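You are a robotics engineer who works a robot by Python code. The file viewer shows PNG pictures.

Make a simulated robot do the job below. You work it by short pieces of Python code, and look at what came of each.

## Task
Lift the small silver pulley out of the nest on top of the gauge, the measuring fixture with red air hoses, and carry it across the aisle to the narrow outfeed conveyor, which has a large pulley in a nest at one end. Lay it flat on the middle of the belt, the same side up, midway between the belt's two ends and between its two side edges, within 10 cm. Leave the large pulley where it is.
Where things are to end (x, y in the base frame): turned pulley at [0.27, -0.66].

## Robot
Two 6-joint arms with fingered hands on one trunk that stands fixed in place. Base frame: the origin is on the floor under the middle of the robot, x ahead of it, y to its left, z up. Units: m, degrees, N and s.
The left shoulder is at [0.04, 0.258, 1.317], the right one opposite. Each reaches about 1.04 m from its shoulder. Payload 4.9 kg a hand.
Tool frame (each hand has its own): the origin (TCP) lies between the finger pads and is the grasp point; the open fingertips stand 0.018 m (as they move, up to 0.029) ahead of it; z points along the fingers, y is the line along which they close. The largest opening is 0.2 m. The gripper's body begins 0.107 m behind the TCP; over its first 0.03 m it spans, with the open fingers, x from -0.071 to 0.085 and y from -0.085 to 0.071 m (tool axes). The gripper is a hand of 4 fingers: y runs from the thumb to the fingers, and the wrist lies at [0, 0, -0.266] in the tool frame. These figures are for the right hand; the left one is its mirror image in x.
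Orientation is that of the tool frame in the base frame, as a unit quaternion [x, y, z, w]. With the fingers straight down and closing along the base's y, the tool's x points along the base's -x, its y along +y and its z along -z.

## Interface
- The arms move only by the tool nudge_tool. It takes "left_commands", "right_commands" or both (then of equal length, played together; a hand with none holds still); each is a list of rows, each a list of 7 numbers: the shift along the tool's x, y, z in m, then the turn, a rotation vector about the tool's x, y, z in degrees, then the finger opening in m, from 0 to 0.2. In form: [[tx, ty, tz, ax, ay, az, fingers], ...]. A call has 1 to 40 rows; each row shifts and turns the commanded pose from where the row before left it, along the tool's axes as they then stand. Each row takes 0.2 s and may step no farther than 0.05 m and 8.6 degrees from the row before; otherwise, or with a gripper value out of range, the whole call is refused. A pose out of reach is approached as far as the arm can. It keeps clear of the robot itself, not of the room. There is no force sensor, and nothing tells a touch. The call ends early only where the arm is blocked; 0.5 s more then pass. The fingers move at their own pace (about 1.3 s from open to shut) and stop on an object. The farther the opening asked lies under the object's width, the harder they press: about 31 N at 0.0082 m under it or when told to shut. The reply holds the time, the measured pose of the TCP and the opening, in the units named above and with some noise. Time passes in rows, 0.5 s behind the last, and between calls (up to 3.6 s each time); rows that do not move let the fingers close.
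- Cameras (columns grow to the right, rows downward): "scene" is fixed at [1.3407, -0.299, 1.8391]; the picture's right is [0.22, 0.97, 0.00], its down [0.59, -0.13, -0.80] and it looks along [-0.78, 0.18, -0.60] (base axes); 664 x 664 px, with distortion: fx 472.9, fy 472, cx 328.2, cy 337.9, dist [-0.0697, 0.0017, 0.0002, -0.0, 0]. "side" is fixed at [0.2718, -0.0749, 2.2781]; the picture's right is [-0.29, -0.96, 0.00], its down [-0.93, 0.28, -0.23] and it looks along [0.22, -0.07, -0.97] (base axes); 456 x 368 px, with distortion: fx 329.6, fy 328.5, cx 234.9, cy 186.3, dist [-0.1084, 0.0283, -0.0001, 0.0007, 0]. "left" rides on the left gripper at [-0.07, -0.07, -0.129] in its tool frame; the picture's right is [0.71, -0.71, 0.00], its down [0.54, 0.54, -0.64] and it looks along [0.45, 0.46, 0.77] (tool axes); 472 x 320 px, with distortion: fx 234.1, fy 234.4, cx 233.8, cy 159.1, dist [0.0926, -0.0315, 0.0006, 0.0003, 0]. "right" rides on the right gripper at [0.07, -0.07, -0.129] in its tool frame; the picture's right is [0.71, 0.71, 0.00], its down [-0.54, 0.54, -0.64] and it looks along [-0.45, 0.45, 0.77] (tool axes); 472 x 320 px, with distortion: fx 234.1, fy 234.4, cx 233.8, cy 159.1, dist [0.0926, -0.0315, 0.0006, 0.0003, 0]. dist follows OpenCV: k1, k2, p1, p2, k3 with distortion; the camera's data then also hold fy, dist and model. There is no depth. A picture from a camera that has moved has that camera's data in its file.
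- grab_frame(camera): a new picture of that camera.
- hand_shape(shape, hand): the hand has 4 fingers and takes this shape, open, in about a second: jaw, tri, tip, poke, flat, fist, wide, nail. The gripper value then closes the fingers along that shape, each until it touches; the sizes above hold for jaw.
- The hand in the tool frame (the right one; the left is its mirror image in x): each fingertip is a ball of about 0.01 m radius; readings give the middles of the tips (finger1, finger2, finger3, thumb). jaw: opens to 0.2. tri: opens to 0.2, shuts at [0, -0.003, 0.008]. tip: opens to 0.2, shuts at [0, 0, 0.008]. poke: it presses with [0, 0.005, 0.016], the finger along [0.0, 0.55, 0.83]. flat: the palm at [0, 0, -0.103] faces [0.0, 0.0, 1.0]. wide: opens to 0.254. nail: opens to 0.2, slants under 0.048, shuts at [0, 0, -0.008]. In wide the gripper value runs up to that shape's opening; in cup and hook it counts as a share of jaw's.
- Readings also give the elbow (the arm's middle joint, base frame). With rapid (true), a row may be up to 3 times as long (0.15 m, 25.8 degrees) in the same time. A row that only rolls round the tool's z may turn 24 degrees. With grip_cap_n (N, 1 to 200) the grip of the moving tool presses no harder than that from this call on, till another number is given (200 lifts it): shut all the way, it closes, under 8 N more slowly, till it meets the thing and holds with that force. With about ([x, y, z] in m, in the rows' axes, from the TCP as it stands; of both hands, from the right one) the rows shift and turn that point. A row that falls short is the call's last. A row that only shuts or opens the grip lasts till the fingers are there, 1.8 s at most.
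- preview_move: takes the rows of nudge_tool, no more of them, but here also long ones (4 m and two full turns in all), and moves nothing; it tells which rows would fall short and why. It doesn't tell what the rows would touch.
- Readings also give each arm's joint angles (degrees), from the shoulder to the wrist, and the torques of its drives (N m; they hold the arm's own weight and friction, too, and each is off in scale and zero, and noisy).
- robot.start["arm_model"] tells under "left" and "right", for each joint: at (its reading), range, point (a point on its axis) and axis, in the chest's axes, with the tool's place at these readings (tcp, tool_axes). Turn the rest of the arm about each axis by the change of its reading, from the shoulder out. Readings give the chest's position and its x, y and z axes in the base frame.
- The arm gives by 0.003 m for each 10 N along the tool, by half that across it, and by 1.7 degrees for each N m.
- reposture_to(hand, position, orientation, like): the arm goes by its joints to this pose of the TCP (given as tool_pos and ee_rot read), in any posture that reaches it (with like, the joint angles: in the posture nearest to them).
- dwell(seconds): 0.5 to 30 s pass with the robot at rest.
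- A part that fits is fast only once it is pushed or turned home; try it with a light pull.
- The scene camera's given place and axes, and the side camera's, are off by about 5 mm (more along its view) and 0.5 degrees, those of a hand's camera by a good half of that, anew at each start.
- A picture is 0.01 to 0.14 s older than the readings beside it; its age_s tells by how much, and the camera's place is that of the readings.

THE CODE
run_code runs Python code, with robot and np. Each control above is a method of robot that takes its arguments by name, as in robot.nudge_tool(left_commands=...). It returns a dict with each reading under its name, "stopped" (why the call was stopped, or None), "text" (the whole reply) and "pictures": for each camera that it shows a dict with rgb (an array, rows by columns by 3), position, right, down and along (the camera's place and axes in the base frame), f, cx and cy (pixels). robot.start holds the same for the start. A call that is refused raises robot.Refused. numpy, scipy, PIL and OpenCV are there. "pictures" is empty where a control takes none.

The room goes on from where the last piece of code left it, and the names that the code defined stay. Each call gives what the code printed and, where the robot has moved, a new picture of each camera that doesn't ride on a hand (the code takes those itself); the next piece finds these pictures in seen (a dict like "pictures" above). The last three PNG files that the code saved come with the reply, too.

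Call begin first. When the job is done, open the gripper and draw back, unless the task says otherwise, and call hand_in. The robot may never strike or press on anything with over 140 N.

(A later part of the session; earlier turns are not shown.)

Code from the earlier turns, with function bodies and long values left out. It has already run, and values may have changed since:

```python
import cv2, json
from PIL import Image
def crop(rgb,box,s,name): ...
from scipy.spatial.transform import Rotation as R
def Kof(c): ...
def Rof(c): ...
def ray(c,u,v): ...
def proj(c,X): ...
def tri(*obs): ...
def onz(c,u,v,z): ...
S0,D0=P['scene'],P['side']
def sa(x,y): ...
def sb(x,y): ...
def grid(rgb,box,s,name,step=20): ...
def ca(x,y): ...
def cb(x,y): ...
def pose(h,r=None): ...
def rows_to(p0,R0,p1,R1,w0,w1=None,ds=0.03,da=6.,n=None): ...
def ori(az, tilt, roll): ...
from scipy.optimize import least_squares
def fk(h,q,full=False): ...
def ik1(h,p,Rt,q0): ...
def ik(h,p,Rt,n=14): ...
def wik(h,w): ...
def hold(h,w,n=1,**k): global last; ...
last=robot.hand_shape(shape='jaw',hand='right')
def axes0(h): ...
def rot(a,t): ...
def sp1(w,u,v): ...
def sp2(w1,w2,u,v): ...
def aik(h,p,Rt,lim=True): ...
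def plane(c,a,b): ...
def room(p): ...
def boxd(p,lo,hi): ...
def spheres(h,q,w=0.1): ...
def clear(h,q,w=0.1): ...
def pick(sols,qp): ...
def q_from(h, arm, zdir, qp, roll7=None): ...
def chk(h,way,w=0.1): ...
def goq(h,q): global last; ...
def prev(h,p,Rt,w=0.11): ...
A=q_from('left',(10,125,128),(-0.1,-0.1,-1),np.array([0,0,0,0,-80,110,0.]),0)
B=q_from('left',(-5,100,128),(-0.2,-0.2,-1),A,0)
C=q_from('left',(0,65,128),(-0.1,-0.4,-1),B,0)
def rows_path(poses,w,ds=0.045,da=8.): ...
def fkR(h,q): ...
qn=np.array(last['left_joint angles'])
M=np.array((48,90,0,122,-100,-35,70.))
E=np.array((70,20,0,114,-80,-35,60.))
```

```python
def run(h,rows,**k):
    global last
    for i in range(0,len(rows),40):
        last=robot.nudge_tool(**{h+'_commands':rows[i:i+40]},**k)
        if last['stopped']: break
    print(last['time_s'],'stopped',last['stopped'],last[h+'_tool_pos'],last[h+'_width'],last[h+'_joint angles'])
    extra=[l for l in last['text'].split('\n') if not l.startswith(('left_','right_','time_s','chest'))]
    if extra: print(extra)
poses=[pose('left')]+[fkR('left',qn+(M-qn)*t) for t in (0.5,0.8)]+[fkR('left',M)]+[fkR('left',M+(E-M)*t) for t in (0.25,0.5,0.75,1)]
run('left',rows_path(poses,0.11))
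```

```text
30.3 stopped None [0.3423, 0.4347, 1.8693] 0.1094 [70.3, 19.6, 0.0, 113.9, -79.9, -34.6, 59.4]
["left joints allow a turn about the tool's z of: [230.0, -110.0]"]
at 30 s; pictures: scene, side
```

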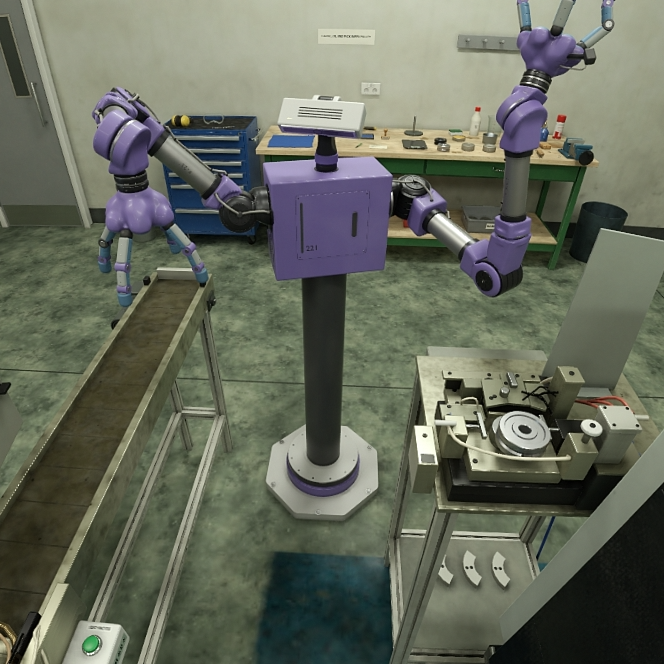

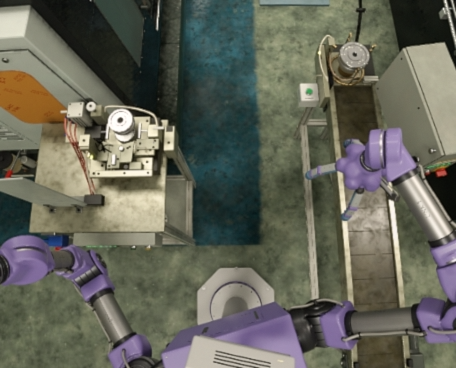

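```python
def jq(h): return np.array(last[h+'_joint angles'],float)
def jrows(h,way,w,ds=0.04,da=7.5):
    poses=[pose(h)]
    for a,b in zip(way[:-1],way[1:]):
        n=1
        while True:
            ps=[fkR(h,a+(b-a)*k/n) for k in range(n+1)]
            if all(np.linalg.norm(x[0]-y[0])<ds and np.degrees((x[1].inv()*y[1]).magnitude())<da for x,y in zip(ps[:-1],ps[1:])): break
            n+=1
        poses+=ps[1:]
    return rows_path(poses,w,0.049,8.5)
way=[jq('left'),np.array((72,5,0,108,-10,-35,30.)),np.array((74,-3,0,98,55,-45,10.)),np.array((74,-7,0,92,58,-100,10.))]
way.append(pick(aik('left',[0.78,0.17,1.42],ori(-6,45,135)),way[-1]))
chk('left',way)
rows=jrows('left',way,0.11); print(len(rows))
t=robot.preview_move(left_commands=rows[:40])['text'].split('\n')[0]; print(t)
if t.startswith('every'): run('left',rows)
def snap(h,name=None,s=3):
    c=robot.grab_frame(camera=h)['pictures'][h]
    if name: grid(c['rgb'],(0,0,c['rgb'].shape[1],c['rgb'].shape[0]),s,name)
    return c
L1=snap('left','a.png')
```

```text
[ 72.   5.   0. 108. -10. -35.  30.] [0.5592 0.3302 1.862 ] wrist [0.4367 0.2826 1.631 ] (np.float64(0.08074577746202423), 'table')
[ 74.  -3.   0.  98.  55. -45.  10.] [0.6378 0.1214 1.8254] wrist [0.495  0.2398 1.6352] (np.float64(0.08079587597324343), 'table')
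[  74.   -7.    0.   92.   58. -100.   10.] [0.7525 0.0623 1.6034] wrist [0.5329 0.2104 1.6246] (np.float64(0.09107928088538199), 'table')
[  75.   -8.    0.   81.   55. -146.   12.] [0.78   0.17   1.4201] wrist [0.5931 0.1897 1.608 ] (np.float64(0.09149593703037485), 'table')
32
every row is in reach
37.1 stopped None [0.78, 0.17, 1.419] 0.1094 [75.2, -8.3, 0.0, 81.3, 55.1, -145.7, 12.4]
["left joints allow a turn about the tool's z of: [180.0, -160.0]"]
at 37 s; pictures: scene, side, a.png
```

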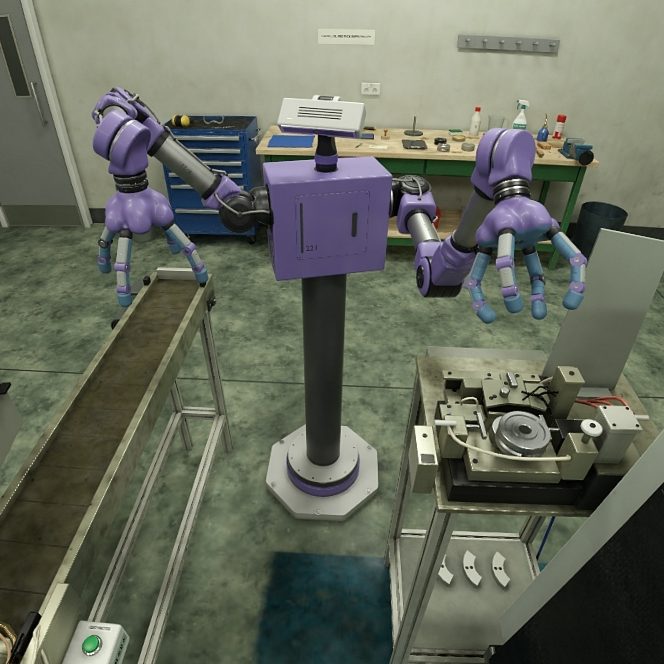

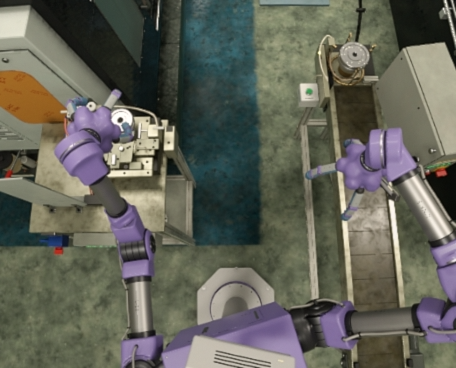

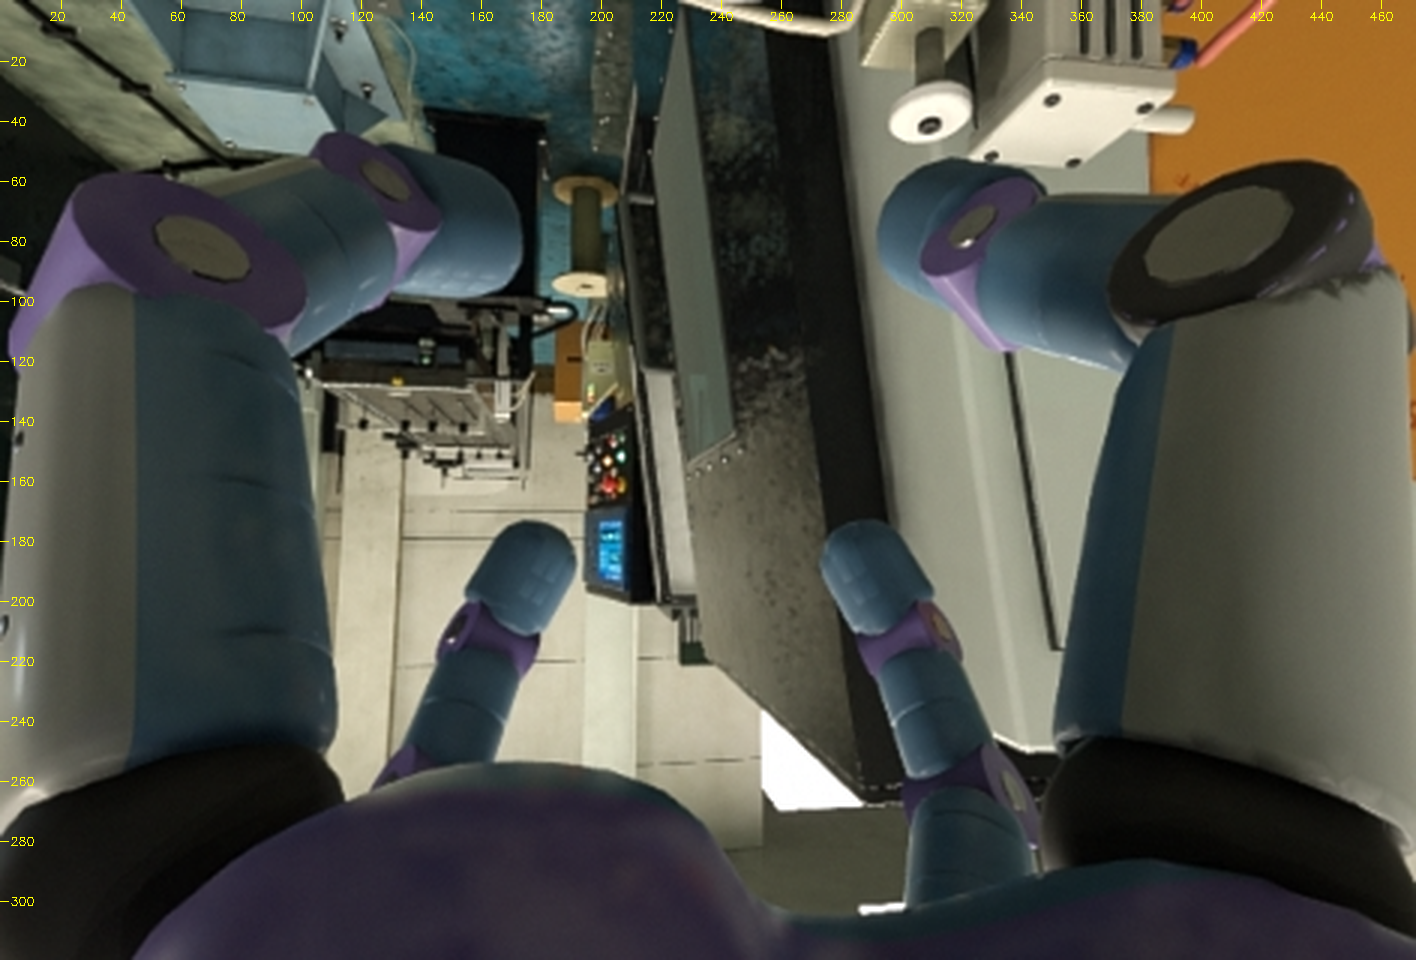

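```python
def path_ok(h,p1,R1,w,n=10):
    p0,R0=pose(h); q=jq(h); rv=(R0.inv()*R1).as_rotvec(); worst=(9,'')
    for t in np.linspace(0,1,n+1)[1:]:
        s=aik(h,p0+(np.array(p1)-p0)*t,R0*R.from_rotvec(rv*t))
        if not s: print('no IK at',t); return False
        q2=pick(s,q)
        if np.abs(q2-q).max()>45: print('jump at',t,q,q2); return False
        q=q2; worst=min(worst,clear(h,q,w))
    print('end q',np.round(q),'clear',worst); return True
def move(h,p1,R1,w,ds=0.025,da=6.,check=True,**k):
    if check and not path_ok(h,p1,R1,w): raise RuntimeError('path')
    p0,R0=pose(h); run(h,rows_to(p0,R0,p1,R1,w,ds=ds,da=da),**k)
move('left',[0.80,0.17,1.335],ori(-6,29,135),0.16)
L2=snap('left','a.png')
move('left',[0.85,0.165,1.31],ori(-6,22,135),0.14)
L3=snap('left','b.png')
```

```text
end q [  77.   -8.    0.   66.   61. -152.   18.] clear (np.float64(0.025916394267874062), 'posts')
38.5 stopped None [0.8002, 0.1713, 1.3354] 0.1587 [77.5, -7.4, 0.0, 65.7, 60.8, -151.4, 17.3]
["left joints allow a turn about the tool's z of: [190.0, -150.0]"]
end q [  90.   -7.    0.   35.   47. -130.    3.] clear (np.float64(0.018074901644468084), 'posts')
39.6 stopped None [0.8489, 0.1647, 1.3108] 0.1341 [90.6, -6.7, 0.0, 34.9, 47.0, -130.3, 2.7]
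["left joints allow a turn about the tool's z of: [170.0, -170.0]"]
at 40 s; pictures: scene, side, a.png, b.png
```

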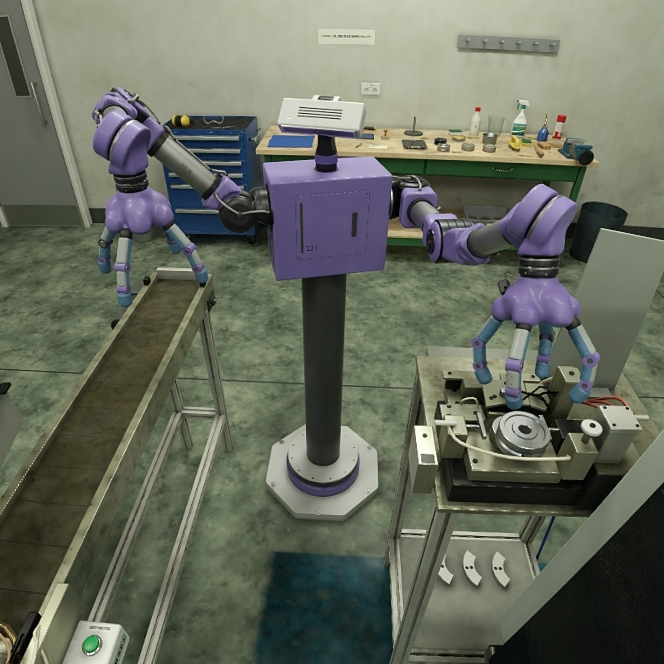

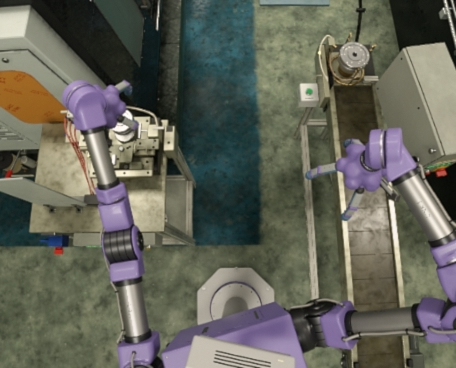

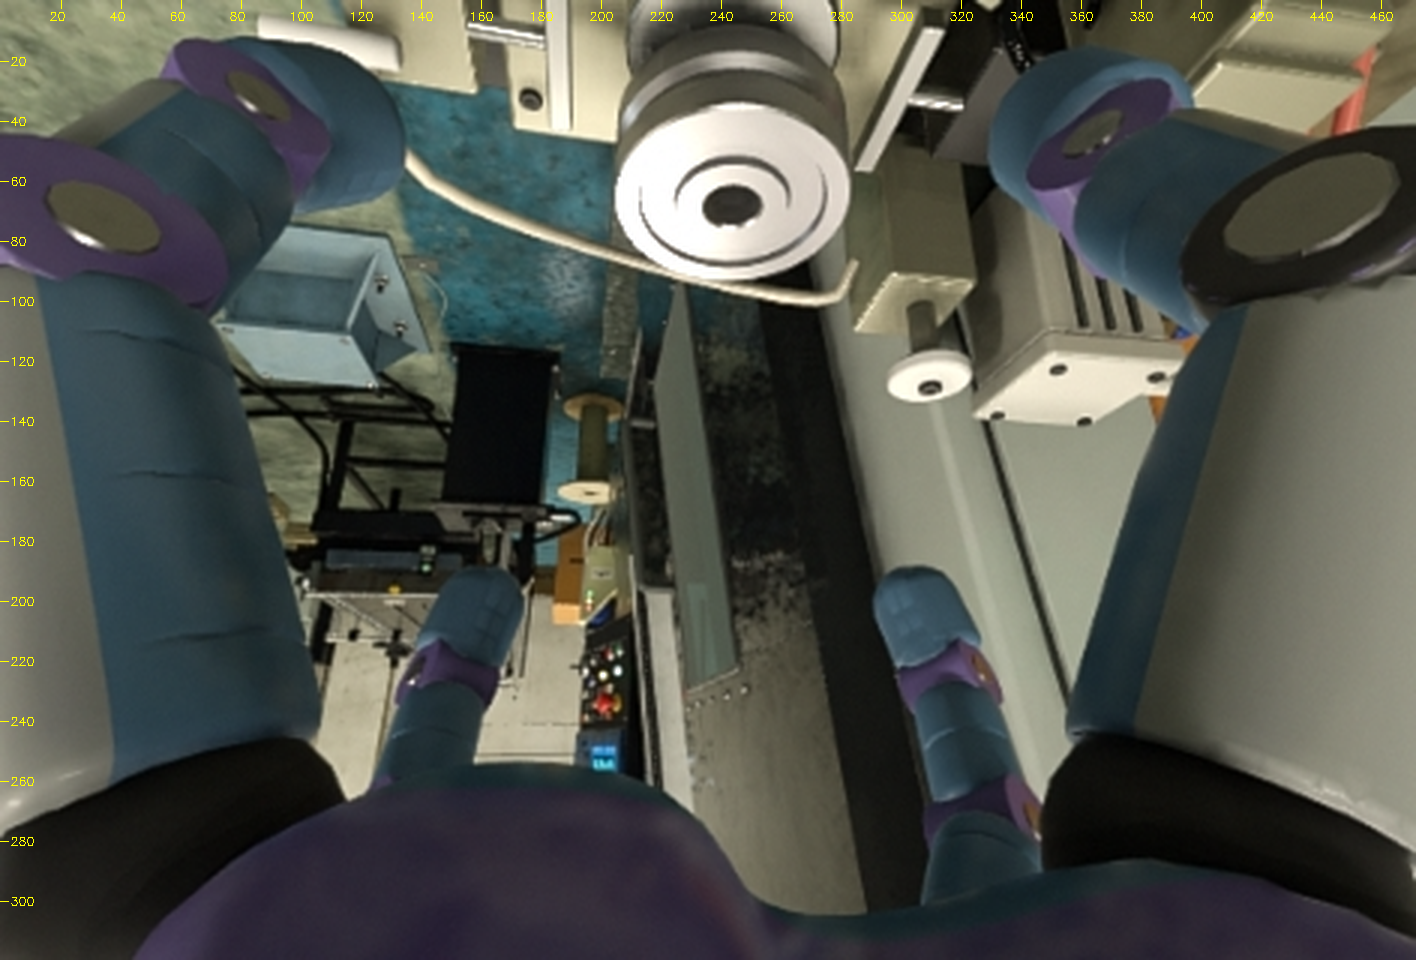

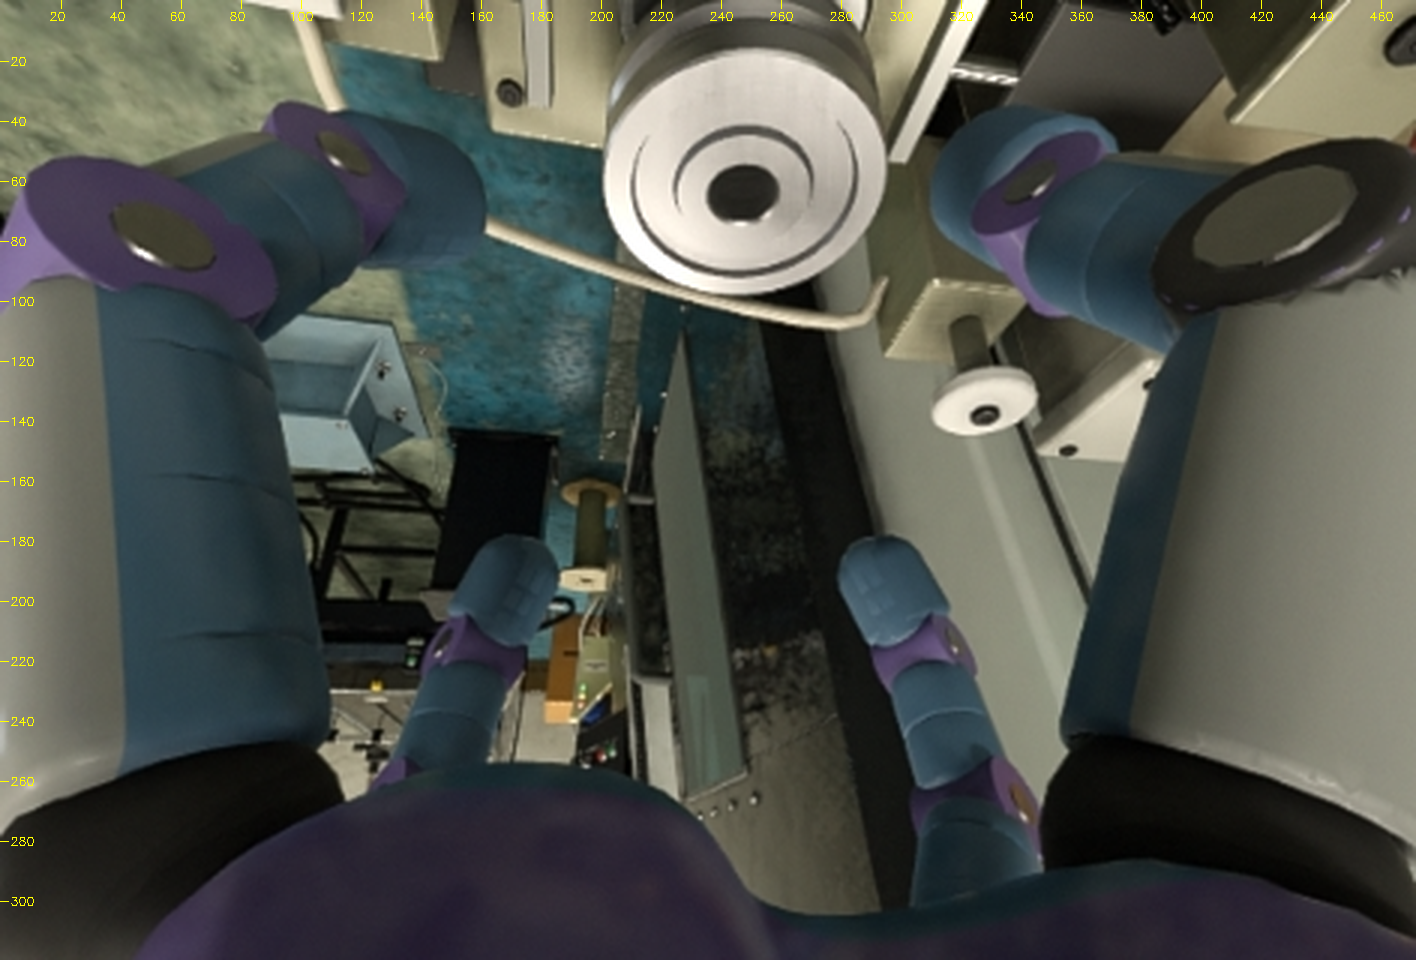

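```python
def g3(c,x,y): return (c,(x+.5)/3-.5,(y+.5)/3-.5)
print('hole L2,L3,S',tri(g3(L2,732,206),g3(L3,743,194),sa(500,437)))
print('hole all',tri(g3(L2,732,206),g3(L3,743,194),sa(500,437),sb(452,299)))
print('hole L2,L3',tri(g3(L2,732,206),g3(L3,743,194)))
print('knob',tri(g3(L1,930,125),g3(L2,930,387),g3(L3,985,414)),tri(g3(L1,930,125),g3(L2,930,387),g3(L3,985,414),sa(770,421),sb(302,229)))
print('screw',tri(g3(L2,531,99),g3(L3,510,93),sa(301,564)))
print('blade R tip',tri(g3(L2,561,128),g3(L3,540,105),sa(340,463)))
print('blade L tip',tri(g3(L2,864,168),g3(L3,898,160),sb(386,318)))
print('cable end',tri(g3(L2,853,262),g3(L3,883,280),sa(676,545)))
def zoom(c,box,s,circles=(),pts=()):
    im=np.ascontiguousarray(np.array(Image.fromarray(c['rgb']).crop(box).resize(((box[2]-box[0])*s,(box[3]-box[1])*s),Image.BICUBIC)))
    for cen,ax_,r,col in circles:
        ax_=np.array(ax_,float); e1=np.cross(ax_,[0.3,0.8,0.1]);e1/=np.linalg.norm(e1);e2=np.cross(ax_,e1)
        th=np.linspace(0,2*np.pi,73)[:,None]
        uv=(proj(c,np.array(cen)+r*(np.cos(th)*e1+np.sin(th)*e2))-box[:2]+.5)*s
        for u in uv: cv2.circle(im,(int(u[0]),int(u[1])),1,col,-1)
    for p,col in pts:
        u=(proj(c,p)[0]-box[:2]+.5)*s; cv2.drawMarker(im,(int(u[0]),int(u[1])),col,0,12,1)
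    return im
X=tri(g3(L2,732,206),g3(L3,743,194),sa(500,437),sb(452,299))[0]
cs=[(X+[0,0,-dz],[0,0,1],0.045,col) for dz,col in [(0,(255,0,0)),(0.01,(0,255,0)),(0.02,(0,128,255)),(0.03,(255,0,255)),(0.04,(255,255,0))]]
Image.fromarray(np.hstack([zoom(L2,(195,0,295,105),7),zoom(L2,(195,0,295,105),7,cs)])).save('a.png')
S1=seen['scene']
Image.fromarray(np.hstack([zoom(S1,(485,400,560,470),9),zoom(S1,(485,400,560,470),9,cs)])).save('b.png')
```

```text
hole L2,L3,S (array([0.8655, 0.1741, 1.2082]), [0.0019, 0.0019, 0.0038])
hole all (array([0.8679, 0.1733, 1.2088]), [0.0023, 0.0029, 0.0046, 0.0051])
hole L2,L3 (array([0.8639, 0.1758, 1.2112]), [0.0001, 0.0001])
knob (array([0.9275, 0.2549, 1.2577]), [0.0013, 0.0006, 0.001]) (array([0.9251, 0.2529, 1.2598]), [0.0022, 0.0011, 0.0018, 0.0042, 0.0047])
screw (array([0.8673, 0.09  , 1.1442]), [0.0027, 0.0026, 0.0053])
blade R tip (array([0.8461, 0.1118, 1.1844]), [0.0026, 0.0028, 0.0054])
blade L tip (array([0.8944, 0.2315, 1.1694]), [0.0016, 0.0022, 0.0019])
cable end (array([0.9273, 0.227 , 1.1912]), [0.0006, 0.0013, 0.0018])
at 40 s; pictures: a.png, b.png
```

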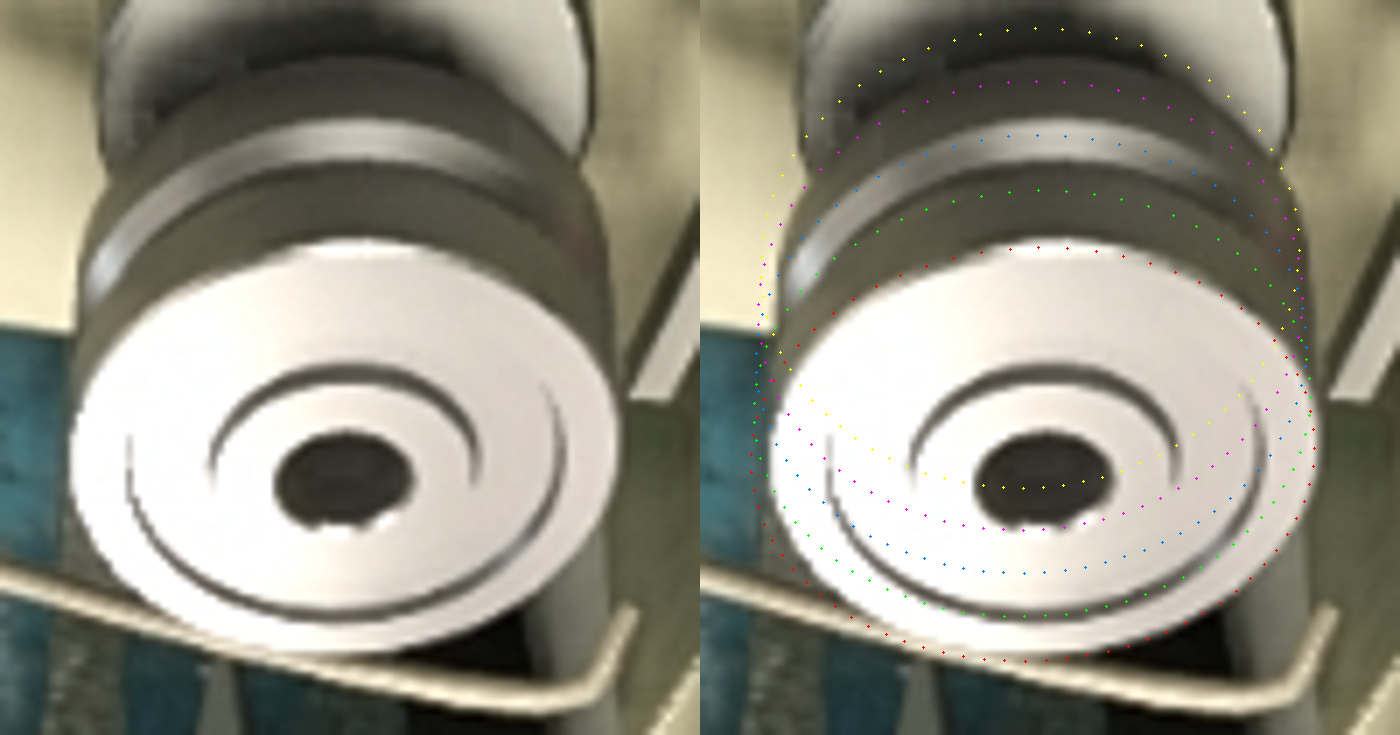

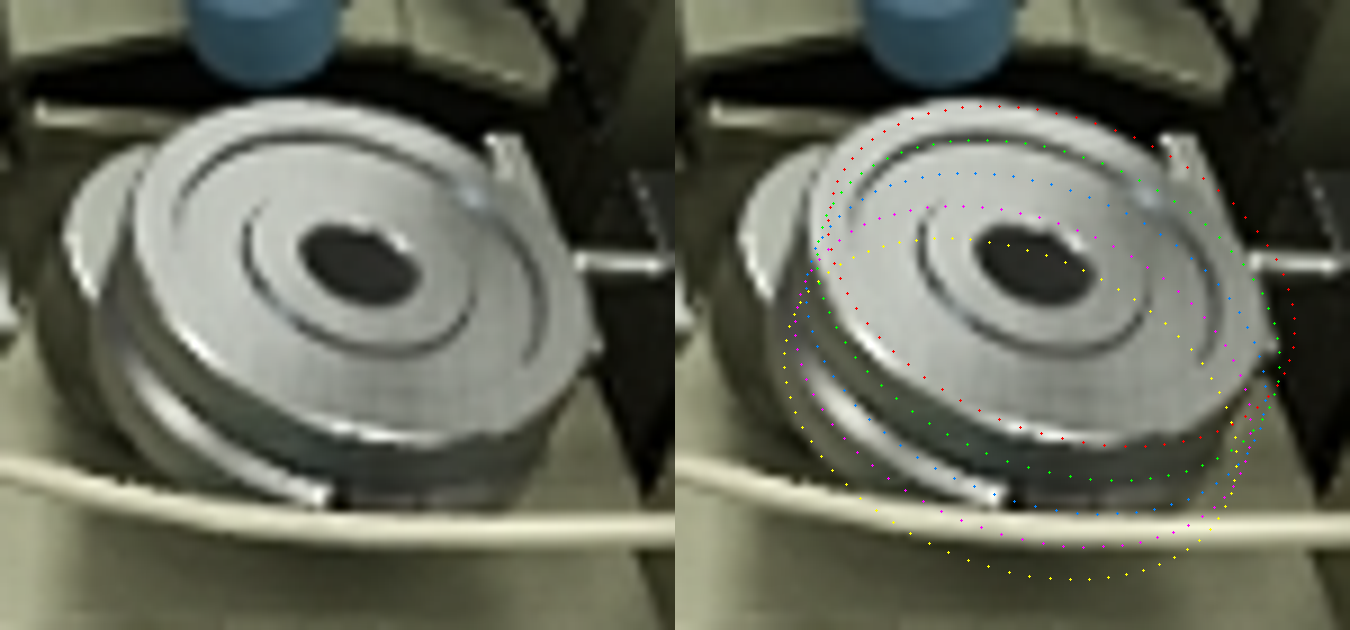

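```python
views={}
def snapv(h,key,name=None):
    r=robot.grab_frame(camera=h); c=r['pictures'][h]; c['tool']=pose(h); c['tips']=np.array(last[h+'_fingertips']); views[key]=c
    if name: grid(c['rgb'],(0,0,472,320),3,name)
    return c
move('left',[0.85,0.165,1.315],ori(-6,22,50),0.14,da=8)
L4=snapv('left','L4','a.png')
move('left',[0.85,0.165,1.315],ori(-6,22,135),0.14,da=8)
move('left',[0.85,0.165,1.315],ori(-6,22,225),0.14,da=8)
L5=snapv('left','L5','b.png')
```

```text
end q [  91.   -7.    0.   34.   47. -130.   88.] clear (np.float64(0.005615900733415762), 'posts')
42.4 stopped None [0.8506, 0.1653, 1.3125] 0.1403 [90.7, -6.6, 0.0, 34.9, 46.8, -129.8, 87.4]
["left joints allow a turn about the tool's z of: [260.0, -80.0]"]
end q [  91.   -7.    0.   34.   47. -130.    3.] clear (np.float64(0.004151810297298126), 'posts')
45.1 stopped None [0.8508, 0.1632, 1.3158] 0.1403 [92.1, -6.7, 0.0, 32.7, 46.5, -129.3, 2.1]
["left joints allow a turn about the tool's z of: [170.0, -170.0]"]
end q [  91.   -7.    0.   34.   47. -130.  -87.] clear (np.float64(0.007987803601975593), 'posts')
48.0 stopped None [0.8479, 0.1658, 1.3152] 0.1403 [90.7, -6.5, 0.0, 35.3, 47.6, -130.8, -86.9]
["left joints allow a turn about the tool's z of: [80.0, -250.0]"]
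at 48 s; pictures: scene, side, a.png, b.png
```

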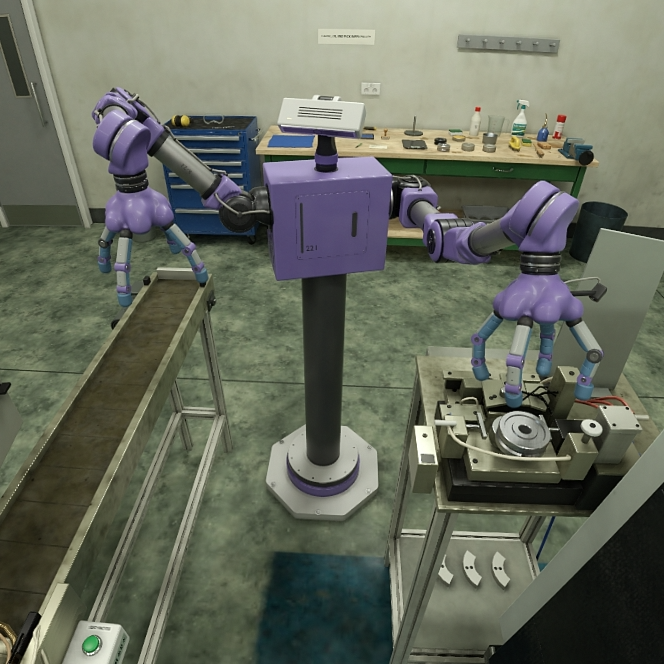

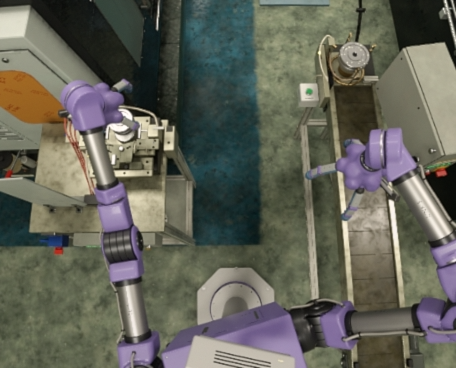

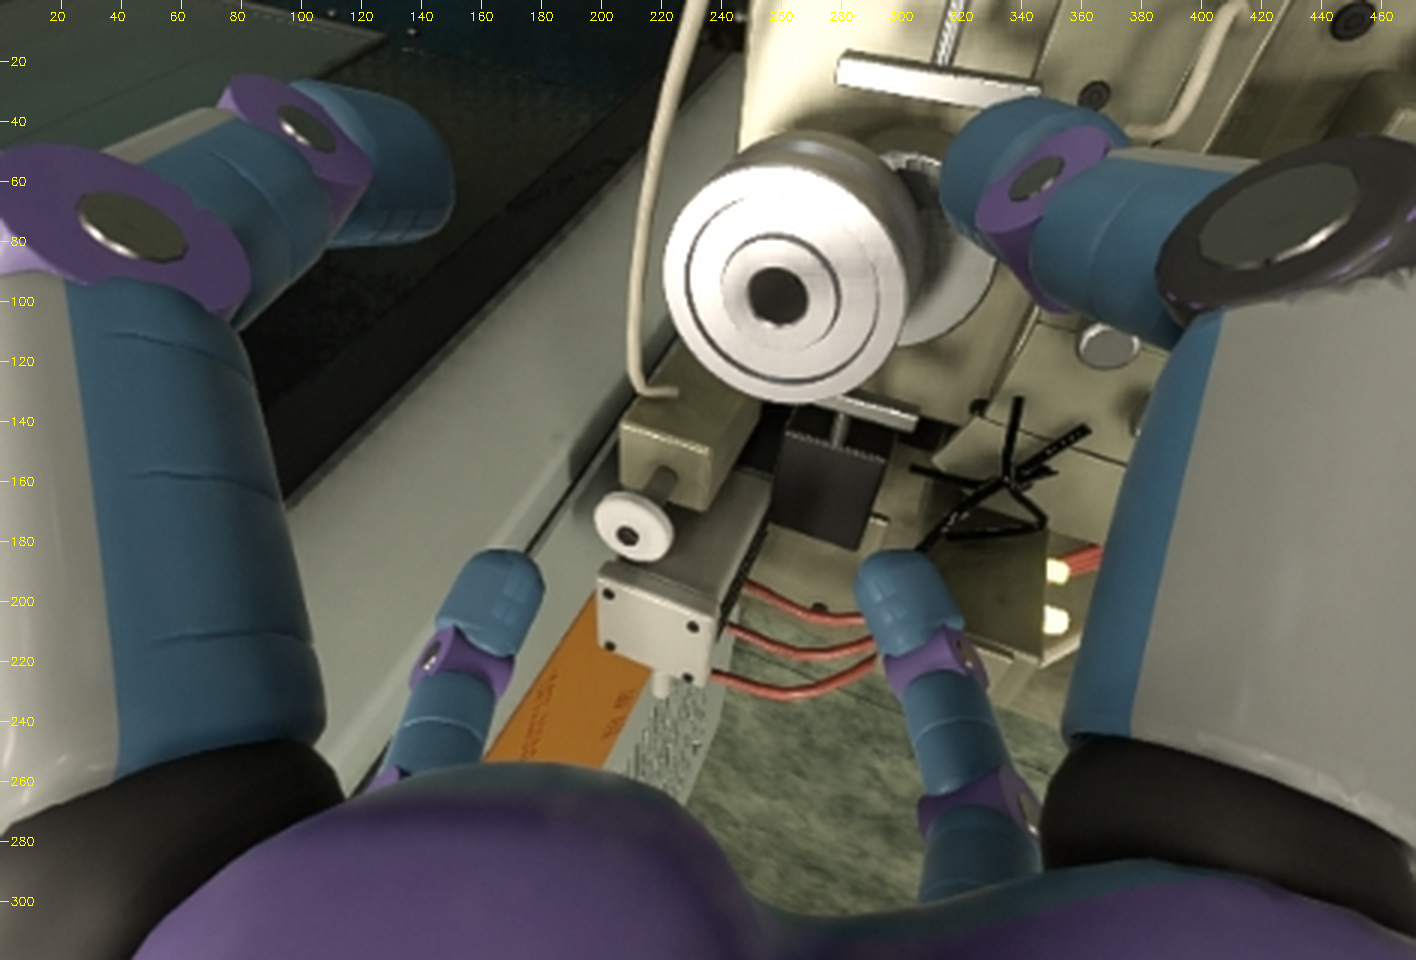

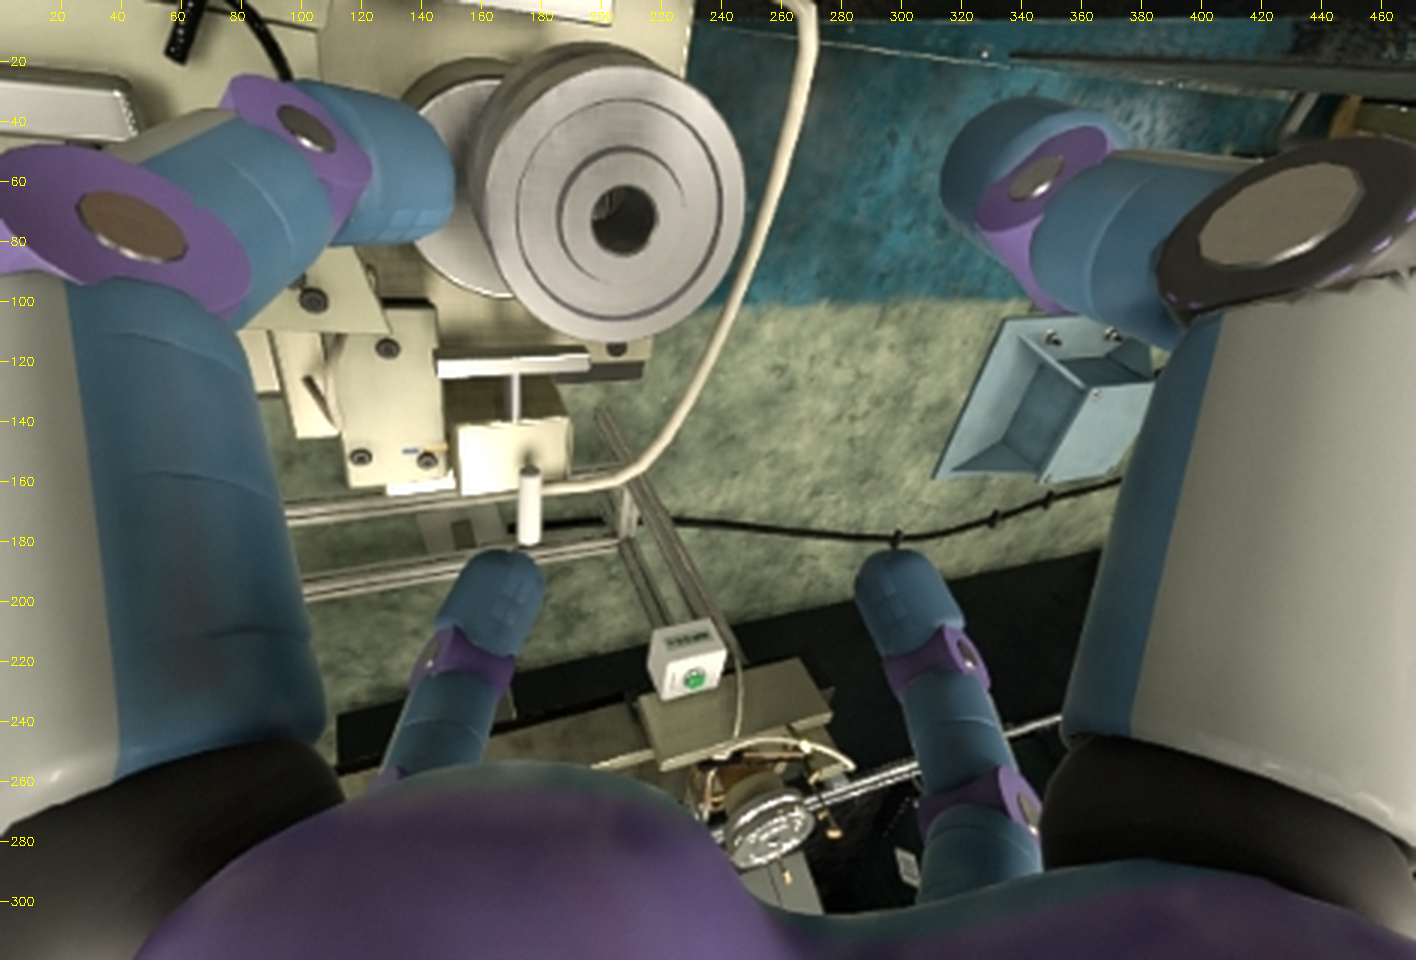

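```python
cams={'S':S0,'D':D0,'L1':L1,'L2':L2,'L3':L3,'L4':L4,'L5':L5}
def o3(k,x,y): return (k,(x+.5)/3-.5,(y+.5)/3-.5)
def oS(x,y): return ('S',)+sa(x,y)[1:]
def oD(x,y): return ('D',)+sb(x,y)[1:]
OBS={'hole':[o3('L2',732,206),o3('L3',743,194),o3('L4',778,296),o3('L5',624,220),oS(500,437),oD(452,299)],
'knob':[o3('L1',930,125),o3('L2',930,387),o3('L3',985,414),o3('L4',627,535),oS(770,421),oD(302,229)],
'screw':[o3('L2',531,99),o3('L3',510,93),o3('L5',617,348),oS(301,564),oD(586,303)],
'c1':[o3('L1',991,157),o3('L2',997,416),o3('L4',608,594),oS(857,419),oD(254,218)],
'c2':[o3('L1',1146,108),o3('L2',1157,377),o3('L4',687,678),oS(909,353),oD(195,272)],
'c3':[o3('L1',1052,100),o3('L2',1059,370),o3('L4',693,626),oS(819,351),oD(248,271)],
'c4':[o3('L1',1073,162),o3('L2',1084,422),o3('L3',1068,451),o3('L4',609,646),oS(950,422),oD(200,221)],
'post1':[oS(686,212),oD(269,402),o3('L3',1406,46)],
'sA':[o3('L4',1095,95),o3('L5',387,348),oS(301,371),oD(550,417)],
'sB':[o3('L5',361,457),oS(196,346),oD(620,435)],
'sknob':[o3('L4',1108,346),oS(418,283),oD(456,441)],
'bladeR_far':[o3('L2',561,128),o3('L3',540,105),o3('L4',843,70),o3('L5',588,361),oS(340,463)],
'bladeR_near':[o3('L5',440,368),oS(316,371),oD(547,388)],
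'bladeL_far':[o3('L2',864,168),o3('L3',898,160),oD(386,318)],
'bladeL_near':[o3('L2',934,28),o3('L4',915,422),oS(563,383),oD(385,392)],
'cable':[o3('L2',853,262),o3('L3',883,280),o3('L4',675,392),oS(676,545)],
'button':[o3('L5',694,680),('S',)+ca(273,1212)[1:],('D',)+cb(116,366)[1:]]}
names=list(OBS)
def adj(c,d):
    Rc=Rof(c); u,_,vt=np.linalg.svd(Rc); Rc=u@vt
    Rn=cv2.Rodrigues(np.array(d[3:],float))[0]@Rc
    o=dict(c); o['position']=np.array(c['position'])+Rc.T@np.array(d[:3]); o['right'],o['down'],o['along']=Rn; return o
Lk=[k for k in cams if k[0]=='L']
def unpack(x):
    cs={'S':adj(S0,x[0:6]),'D':adj(D0,x[6:12])}
    for i,k in enumerate(Lk): cs[k]=adj(cams[k],x[12:18]+x[18+6*i:24+6*i])
    return cs,x[18+6*len(Lk):].reshape(-1,3)
sig=np.r_[[.004,.004,.007,.007,.007,.007]*2,[.003,.003,.003,.004,.004,.004],[.0006,.0006,.0006,.0015,.0015,.0015]*len(Lk)]
def res(x):
    cs,Xs=unpack(x); r=[x[:len(sig)]/sig]
    for n_,Xp in zip(names,Xs):
        for k,u,v in OBS[n_]: r.append((proj(cs[k],Xp)[0]-[u,v])/0.5)
    return np.concatenate(r)
x0=np.r_[np.zeros(len(sig)),np.concatenate([tri(*[(cams[k],u,v) for k,u,v in OBS[n_]])[0] for n_ in names])]
s=least_squares(res,x0,loss='soft_l1',x_scale=0.003)
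CS,Xs=unpack(s.x); DS,DD,DL=s.x[0:6],s.x[6:12],s.x[12:18]
print(DS,DD,DL,np.sqrt(np.mean(s.fun**2)))
cov=np.linalg.inv(s.jac.T@s.jac); print('sd hole',np.sqrt(np.diag(cov))[len(sig):len(sig)+3])
PT=dict(zip(names,Xs))
for n_ in names: print(n_,PT[n_],'rel',PT[n_]-PT['hole'])
X=PT['hole']
cs=[(X+[0,0,-dz],[0,0,1],0.0435,col) for dz,col in [(0,(255,0,0)),(0.035,(0,255,0))]]+[(X+[-0.027,0.003,-0.035],[0,0,1],0.04,(0,128,255))]
Image.fromarray(np.vstack([np.hstack([zoom(CS['L2'],(190,0,300,110),6,cs),zoom(CS['L4'],(215,30,325,140),6,cs)]),np.hstack([zoom(CS['L5'],(135,5,245,115),6,cs),zoom(CS['S'],(486,400,552,466),10,cs)])])).save('a.png')
```

```text
[ 0.0012  0.0023  0.0033  0.0029 -0.0058  0.0102] [-0.0008  0.0015 -0.0073  0.0056 -0.0012  0.0011] [ 0.0003  0.0005 -0.005   0.0017 -0.0025  0.001 ] 4.923827031687863
sd hole [0.0013 0.0006 0.0028]
hole [0.8666 0.1771 1.2065] rel [0. 0. 0.]
knob [0.9244 0.2568 1.2588] rel [0.0579 0.0797 0.0523]
screw [0.8676 0.0925 1.1432] rel [ 0.001  -0.0846 -0.0633]
c1 [0.9381 0.286  1.2674] rel [0.0715 0.1089 0.0609]
c2 [0.9104 0.336  1.267 ] rel [0.0438 0.1589 0.0605]
c3 [0.8997 0.2972 1.267 ] rel [0.0331 0.1201 0.0605]
c4 [0.9491 0.3245 1.2668] rel [0.0825 0.1474 0.0603]
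post1 [0.8023 0.2995 1.2623] rel [-0.0643  0.1224  0.0558]
sA [0.7753 0.134  1.1662] rel [-0.0913 -0.0431 -0.0403]
sB [0.7473 0.0898 1.1661] rel [-0.1193 -0.0873 -0.0404]
sknob [0.7623 0.1973 1.2014] rel [-0.1043  0.0202 -0.0051]
bladeR_far [0.8463 0.1143 1.1831] rel [-0.0202 -0.0628 -0.0234]
bladeR_near [0.7912 0.1297 1.1834] rel [-0.0754 -0.0474 -0.0231]
bladeL_far [0.8803 0.2307 1.1813] rel [ 0.0138  0.0536 -0.0252]
bladeL_near [0.8235 0.2453 1.1815] rel [-0.0431  0.0682 -0.025 ]
cable [0.9283 0.2311 1.1901] rel [ 0.0617  0.054  -0.0164]
button [ 0.9328 -0.644   0.8778] rel [ 0.0662 -0.8211 -0.3287]
at 48 s; pictures: a.png
```

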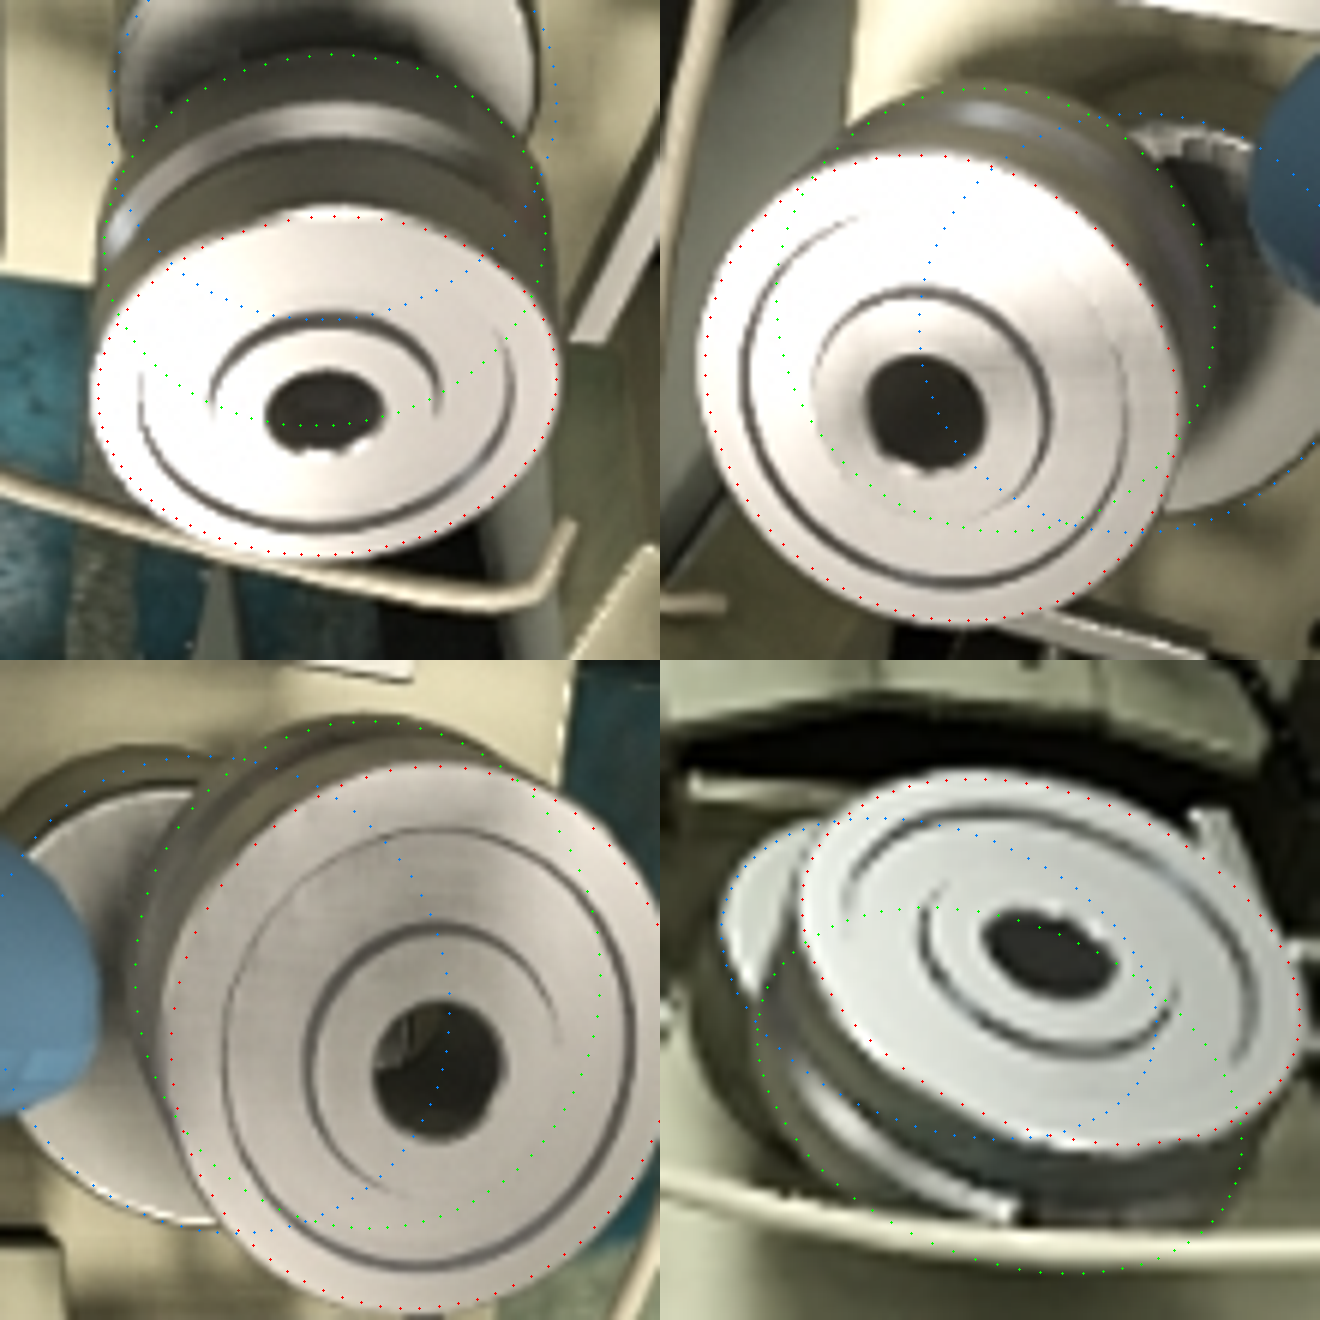

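```python
for n_,Xp in zip(names,Xs):
    e=[(k,np.round(proj(CS[k],Xp)[0]-[u,v],1)) for k,u,v in OBS[n_]]
    bad=[(k,d) for k,d in e if np.abs(d).max()>1.6]
    if bad: print(n_,bad); OBS[n_]=[o for o in OBS[n_] if o[0] not in [b[0] for b in bad]]
s=least_squares(res,s.x,loss='soft_l1',x_scale=0.003)
CS,Xs=unpack(s.x); DS,DD,DL=s.x[0:6],s.x[6:12],s.x[12:18]; PT=dict(zip(names,Xs))
print(DS,DD,DL,np.sqrt(np.mean(s.fun**2)),PT['hole'])
p0,R0=pose('right')
move('right',p0,R0*R.from_euler('z',70,degrees=True),0.2,da=8)
R1=snapv('right','R1','a.png')
p0,R0=pose('right')
move('right',[0.43,-0.50,1.17],R0,0.2)
R2=snapv('right','R2','b.png')
```

```text
c4 [('L3', array([34.1,  2. ]))]
[ 0.0014  0.0017  0.0048  0.0034 -0.0062  0.0106] [-0.0009  0.0013 -0.0059  0.0056 -0.0007  0.0008] [ 0.0007  0.0007 -0.0048  0.0015 -0.0013  0.0013] 0.4748660426151181 [0.8664 0.1771 1.2071]
end q [ 13. 136.   0. 106. -79. 111. 158.] clear (np.float64(0.21313632886507783), 'cab')
50.1 stopped None [0.4056, -0.4621, 1.3506] 0.1985 [12.8, 136.1, 0.0, 106.3, -78.7, 110.9, 158.7]
["right joints allow a turn about the tool's z of: [10.0, -330.0]"]
no IK at 1.0
Traceback (most recent call last):
  File "code28", line 13, in <module>
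    move('right',[0.43,-0.50,1.17],R0,0.2)
    ~~~~^^^^^^^^^^^^^^^^^^^^^^^^^^^^^^^^^^
  File "code24", line 12, in move
    if check and not path_ok(h,p1,R1,w): raise RuntimeError('path')
                                         ^^^^^^^^^^^^^^^^^^^^^^^^^^
RuntimeError: path
at 50 s; pictures: scene, side, a.png
```

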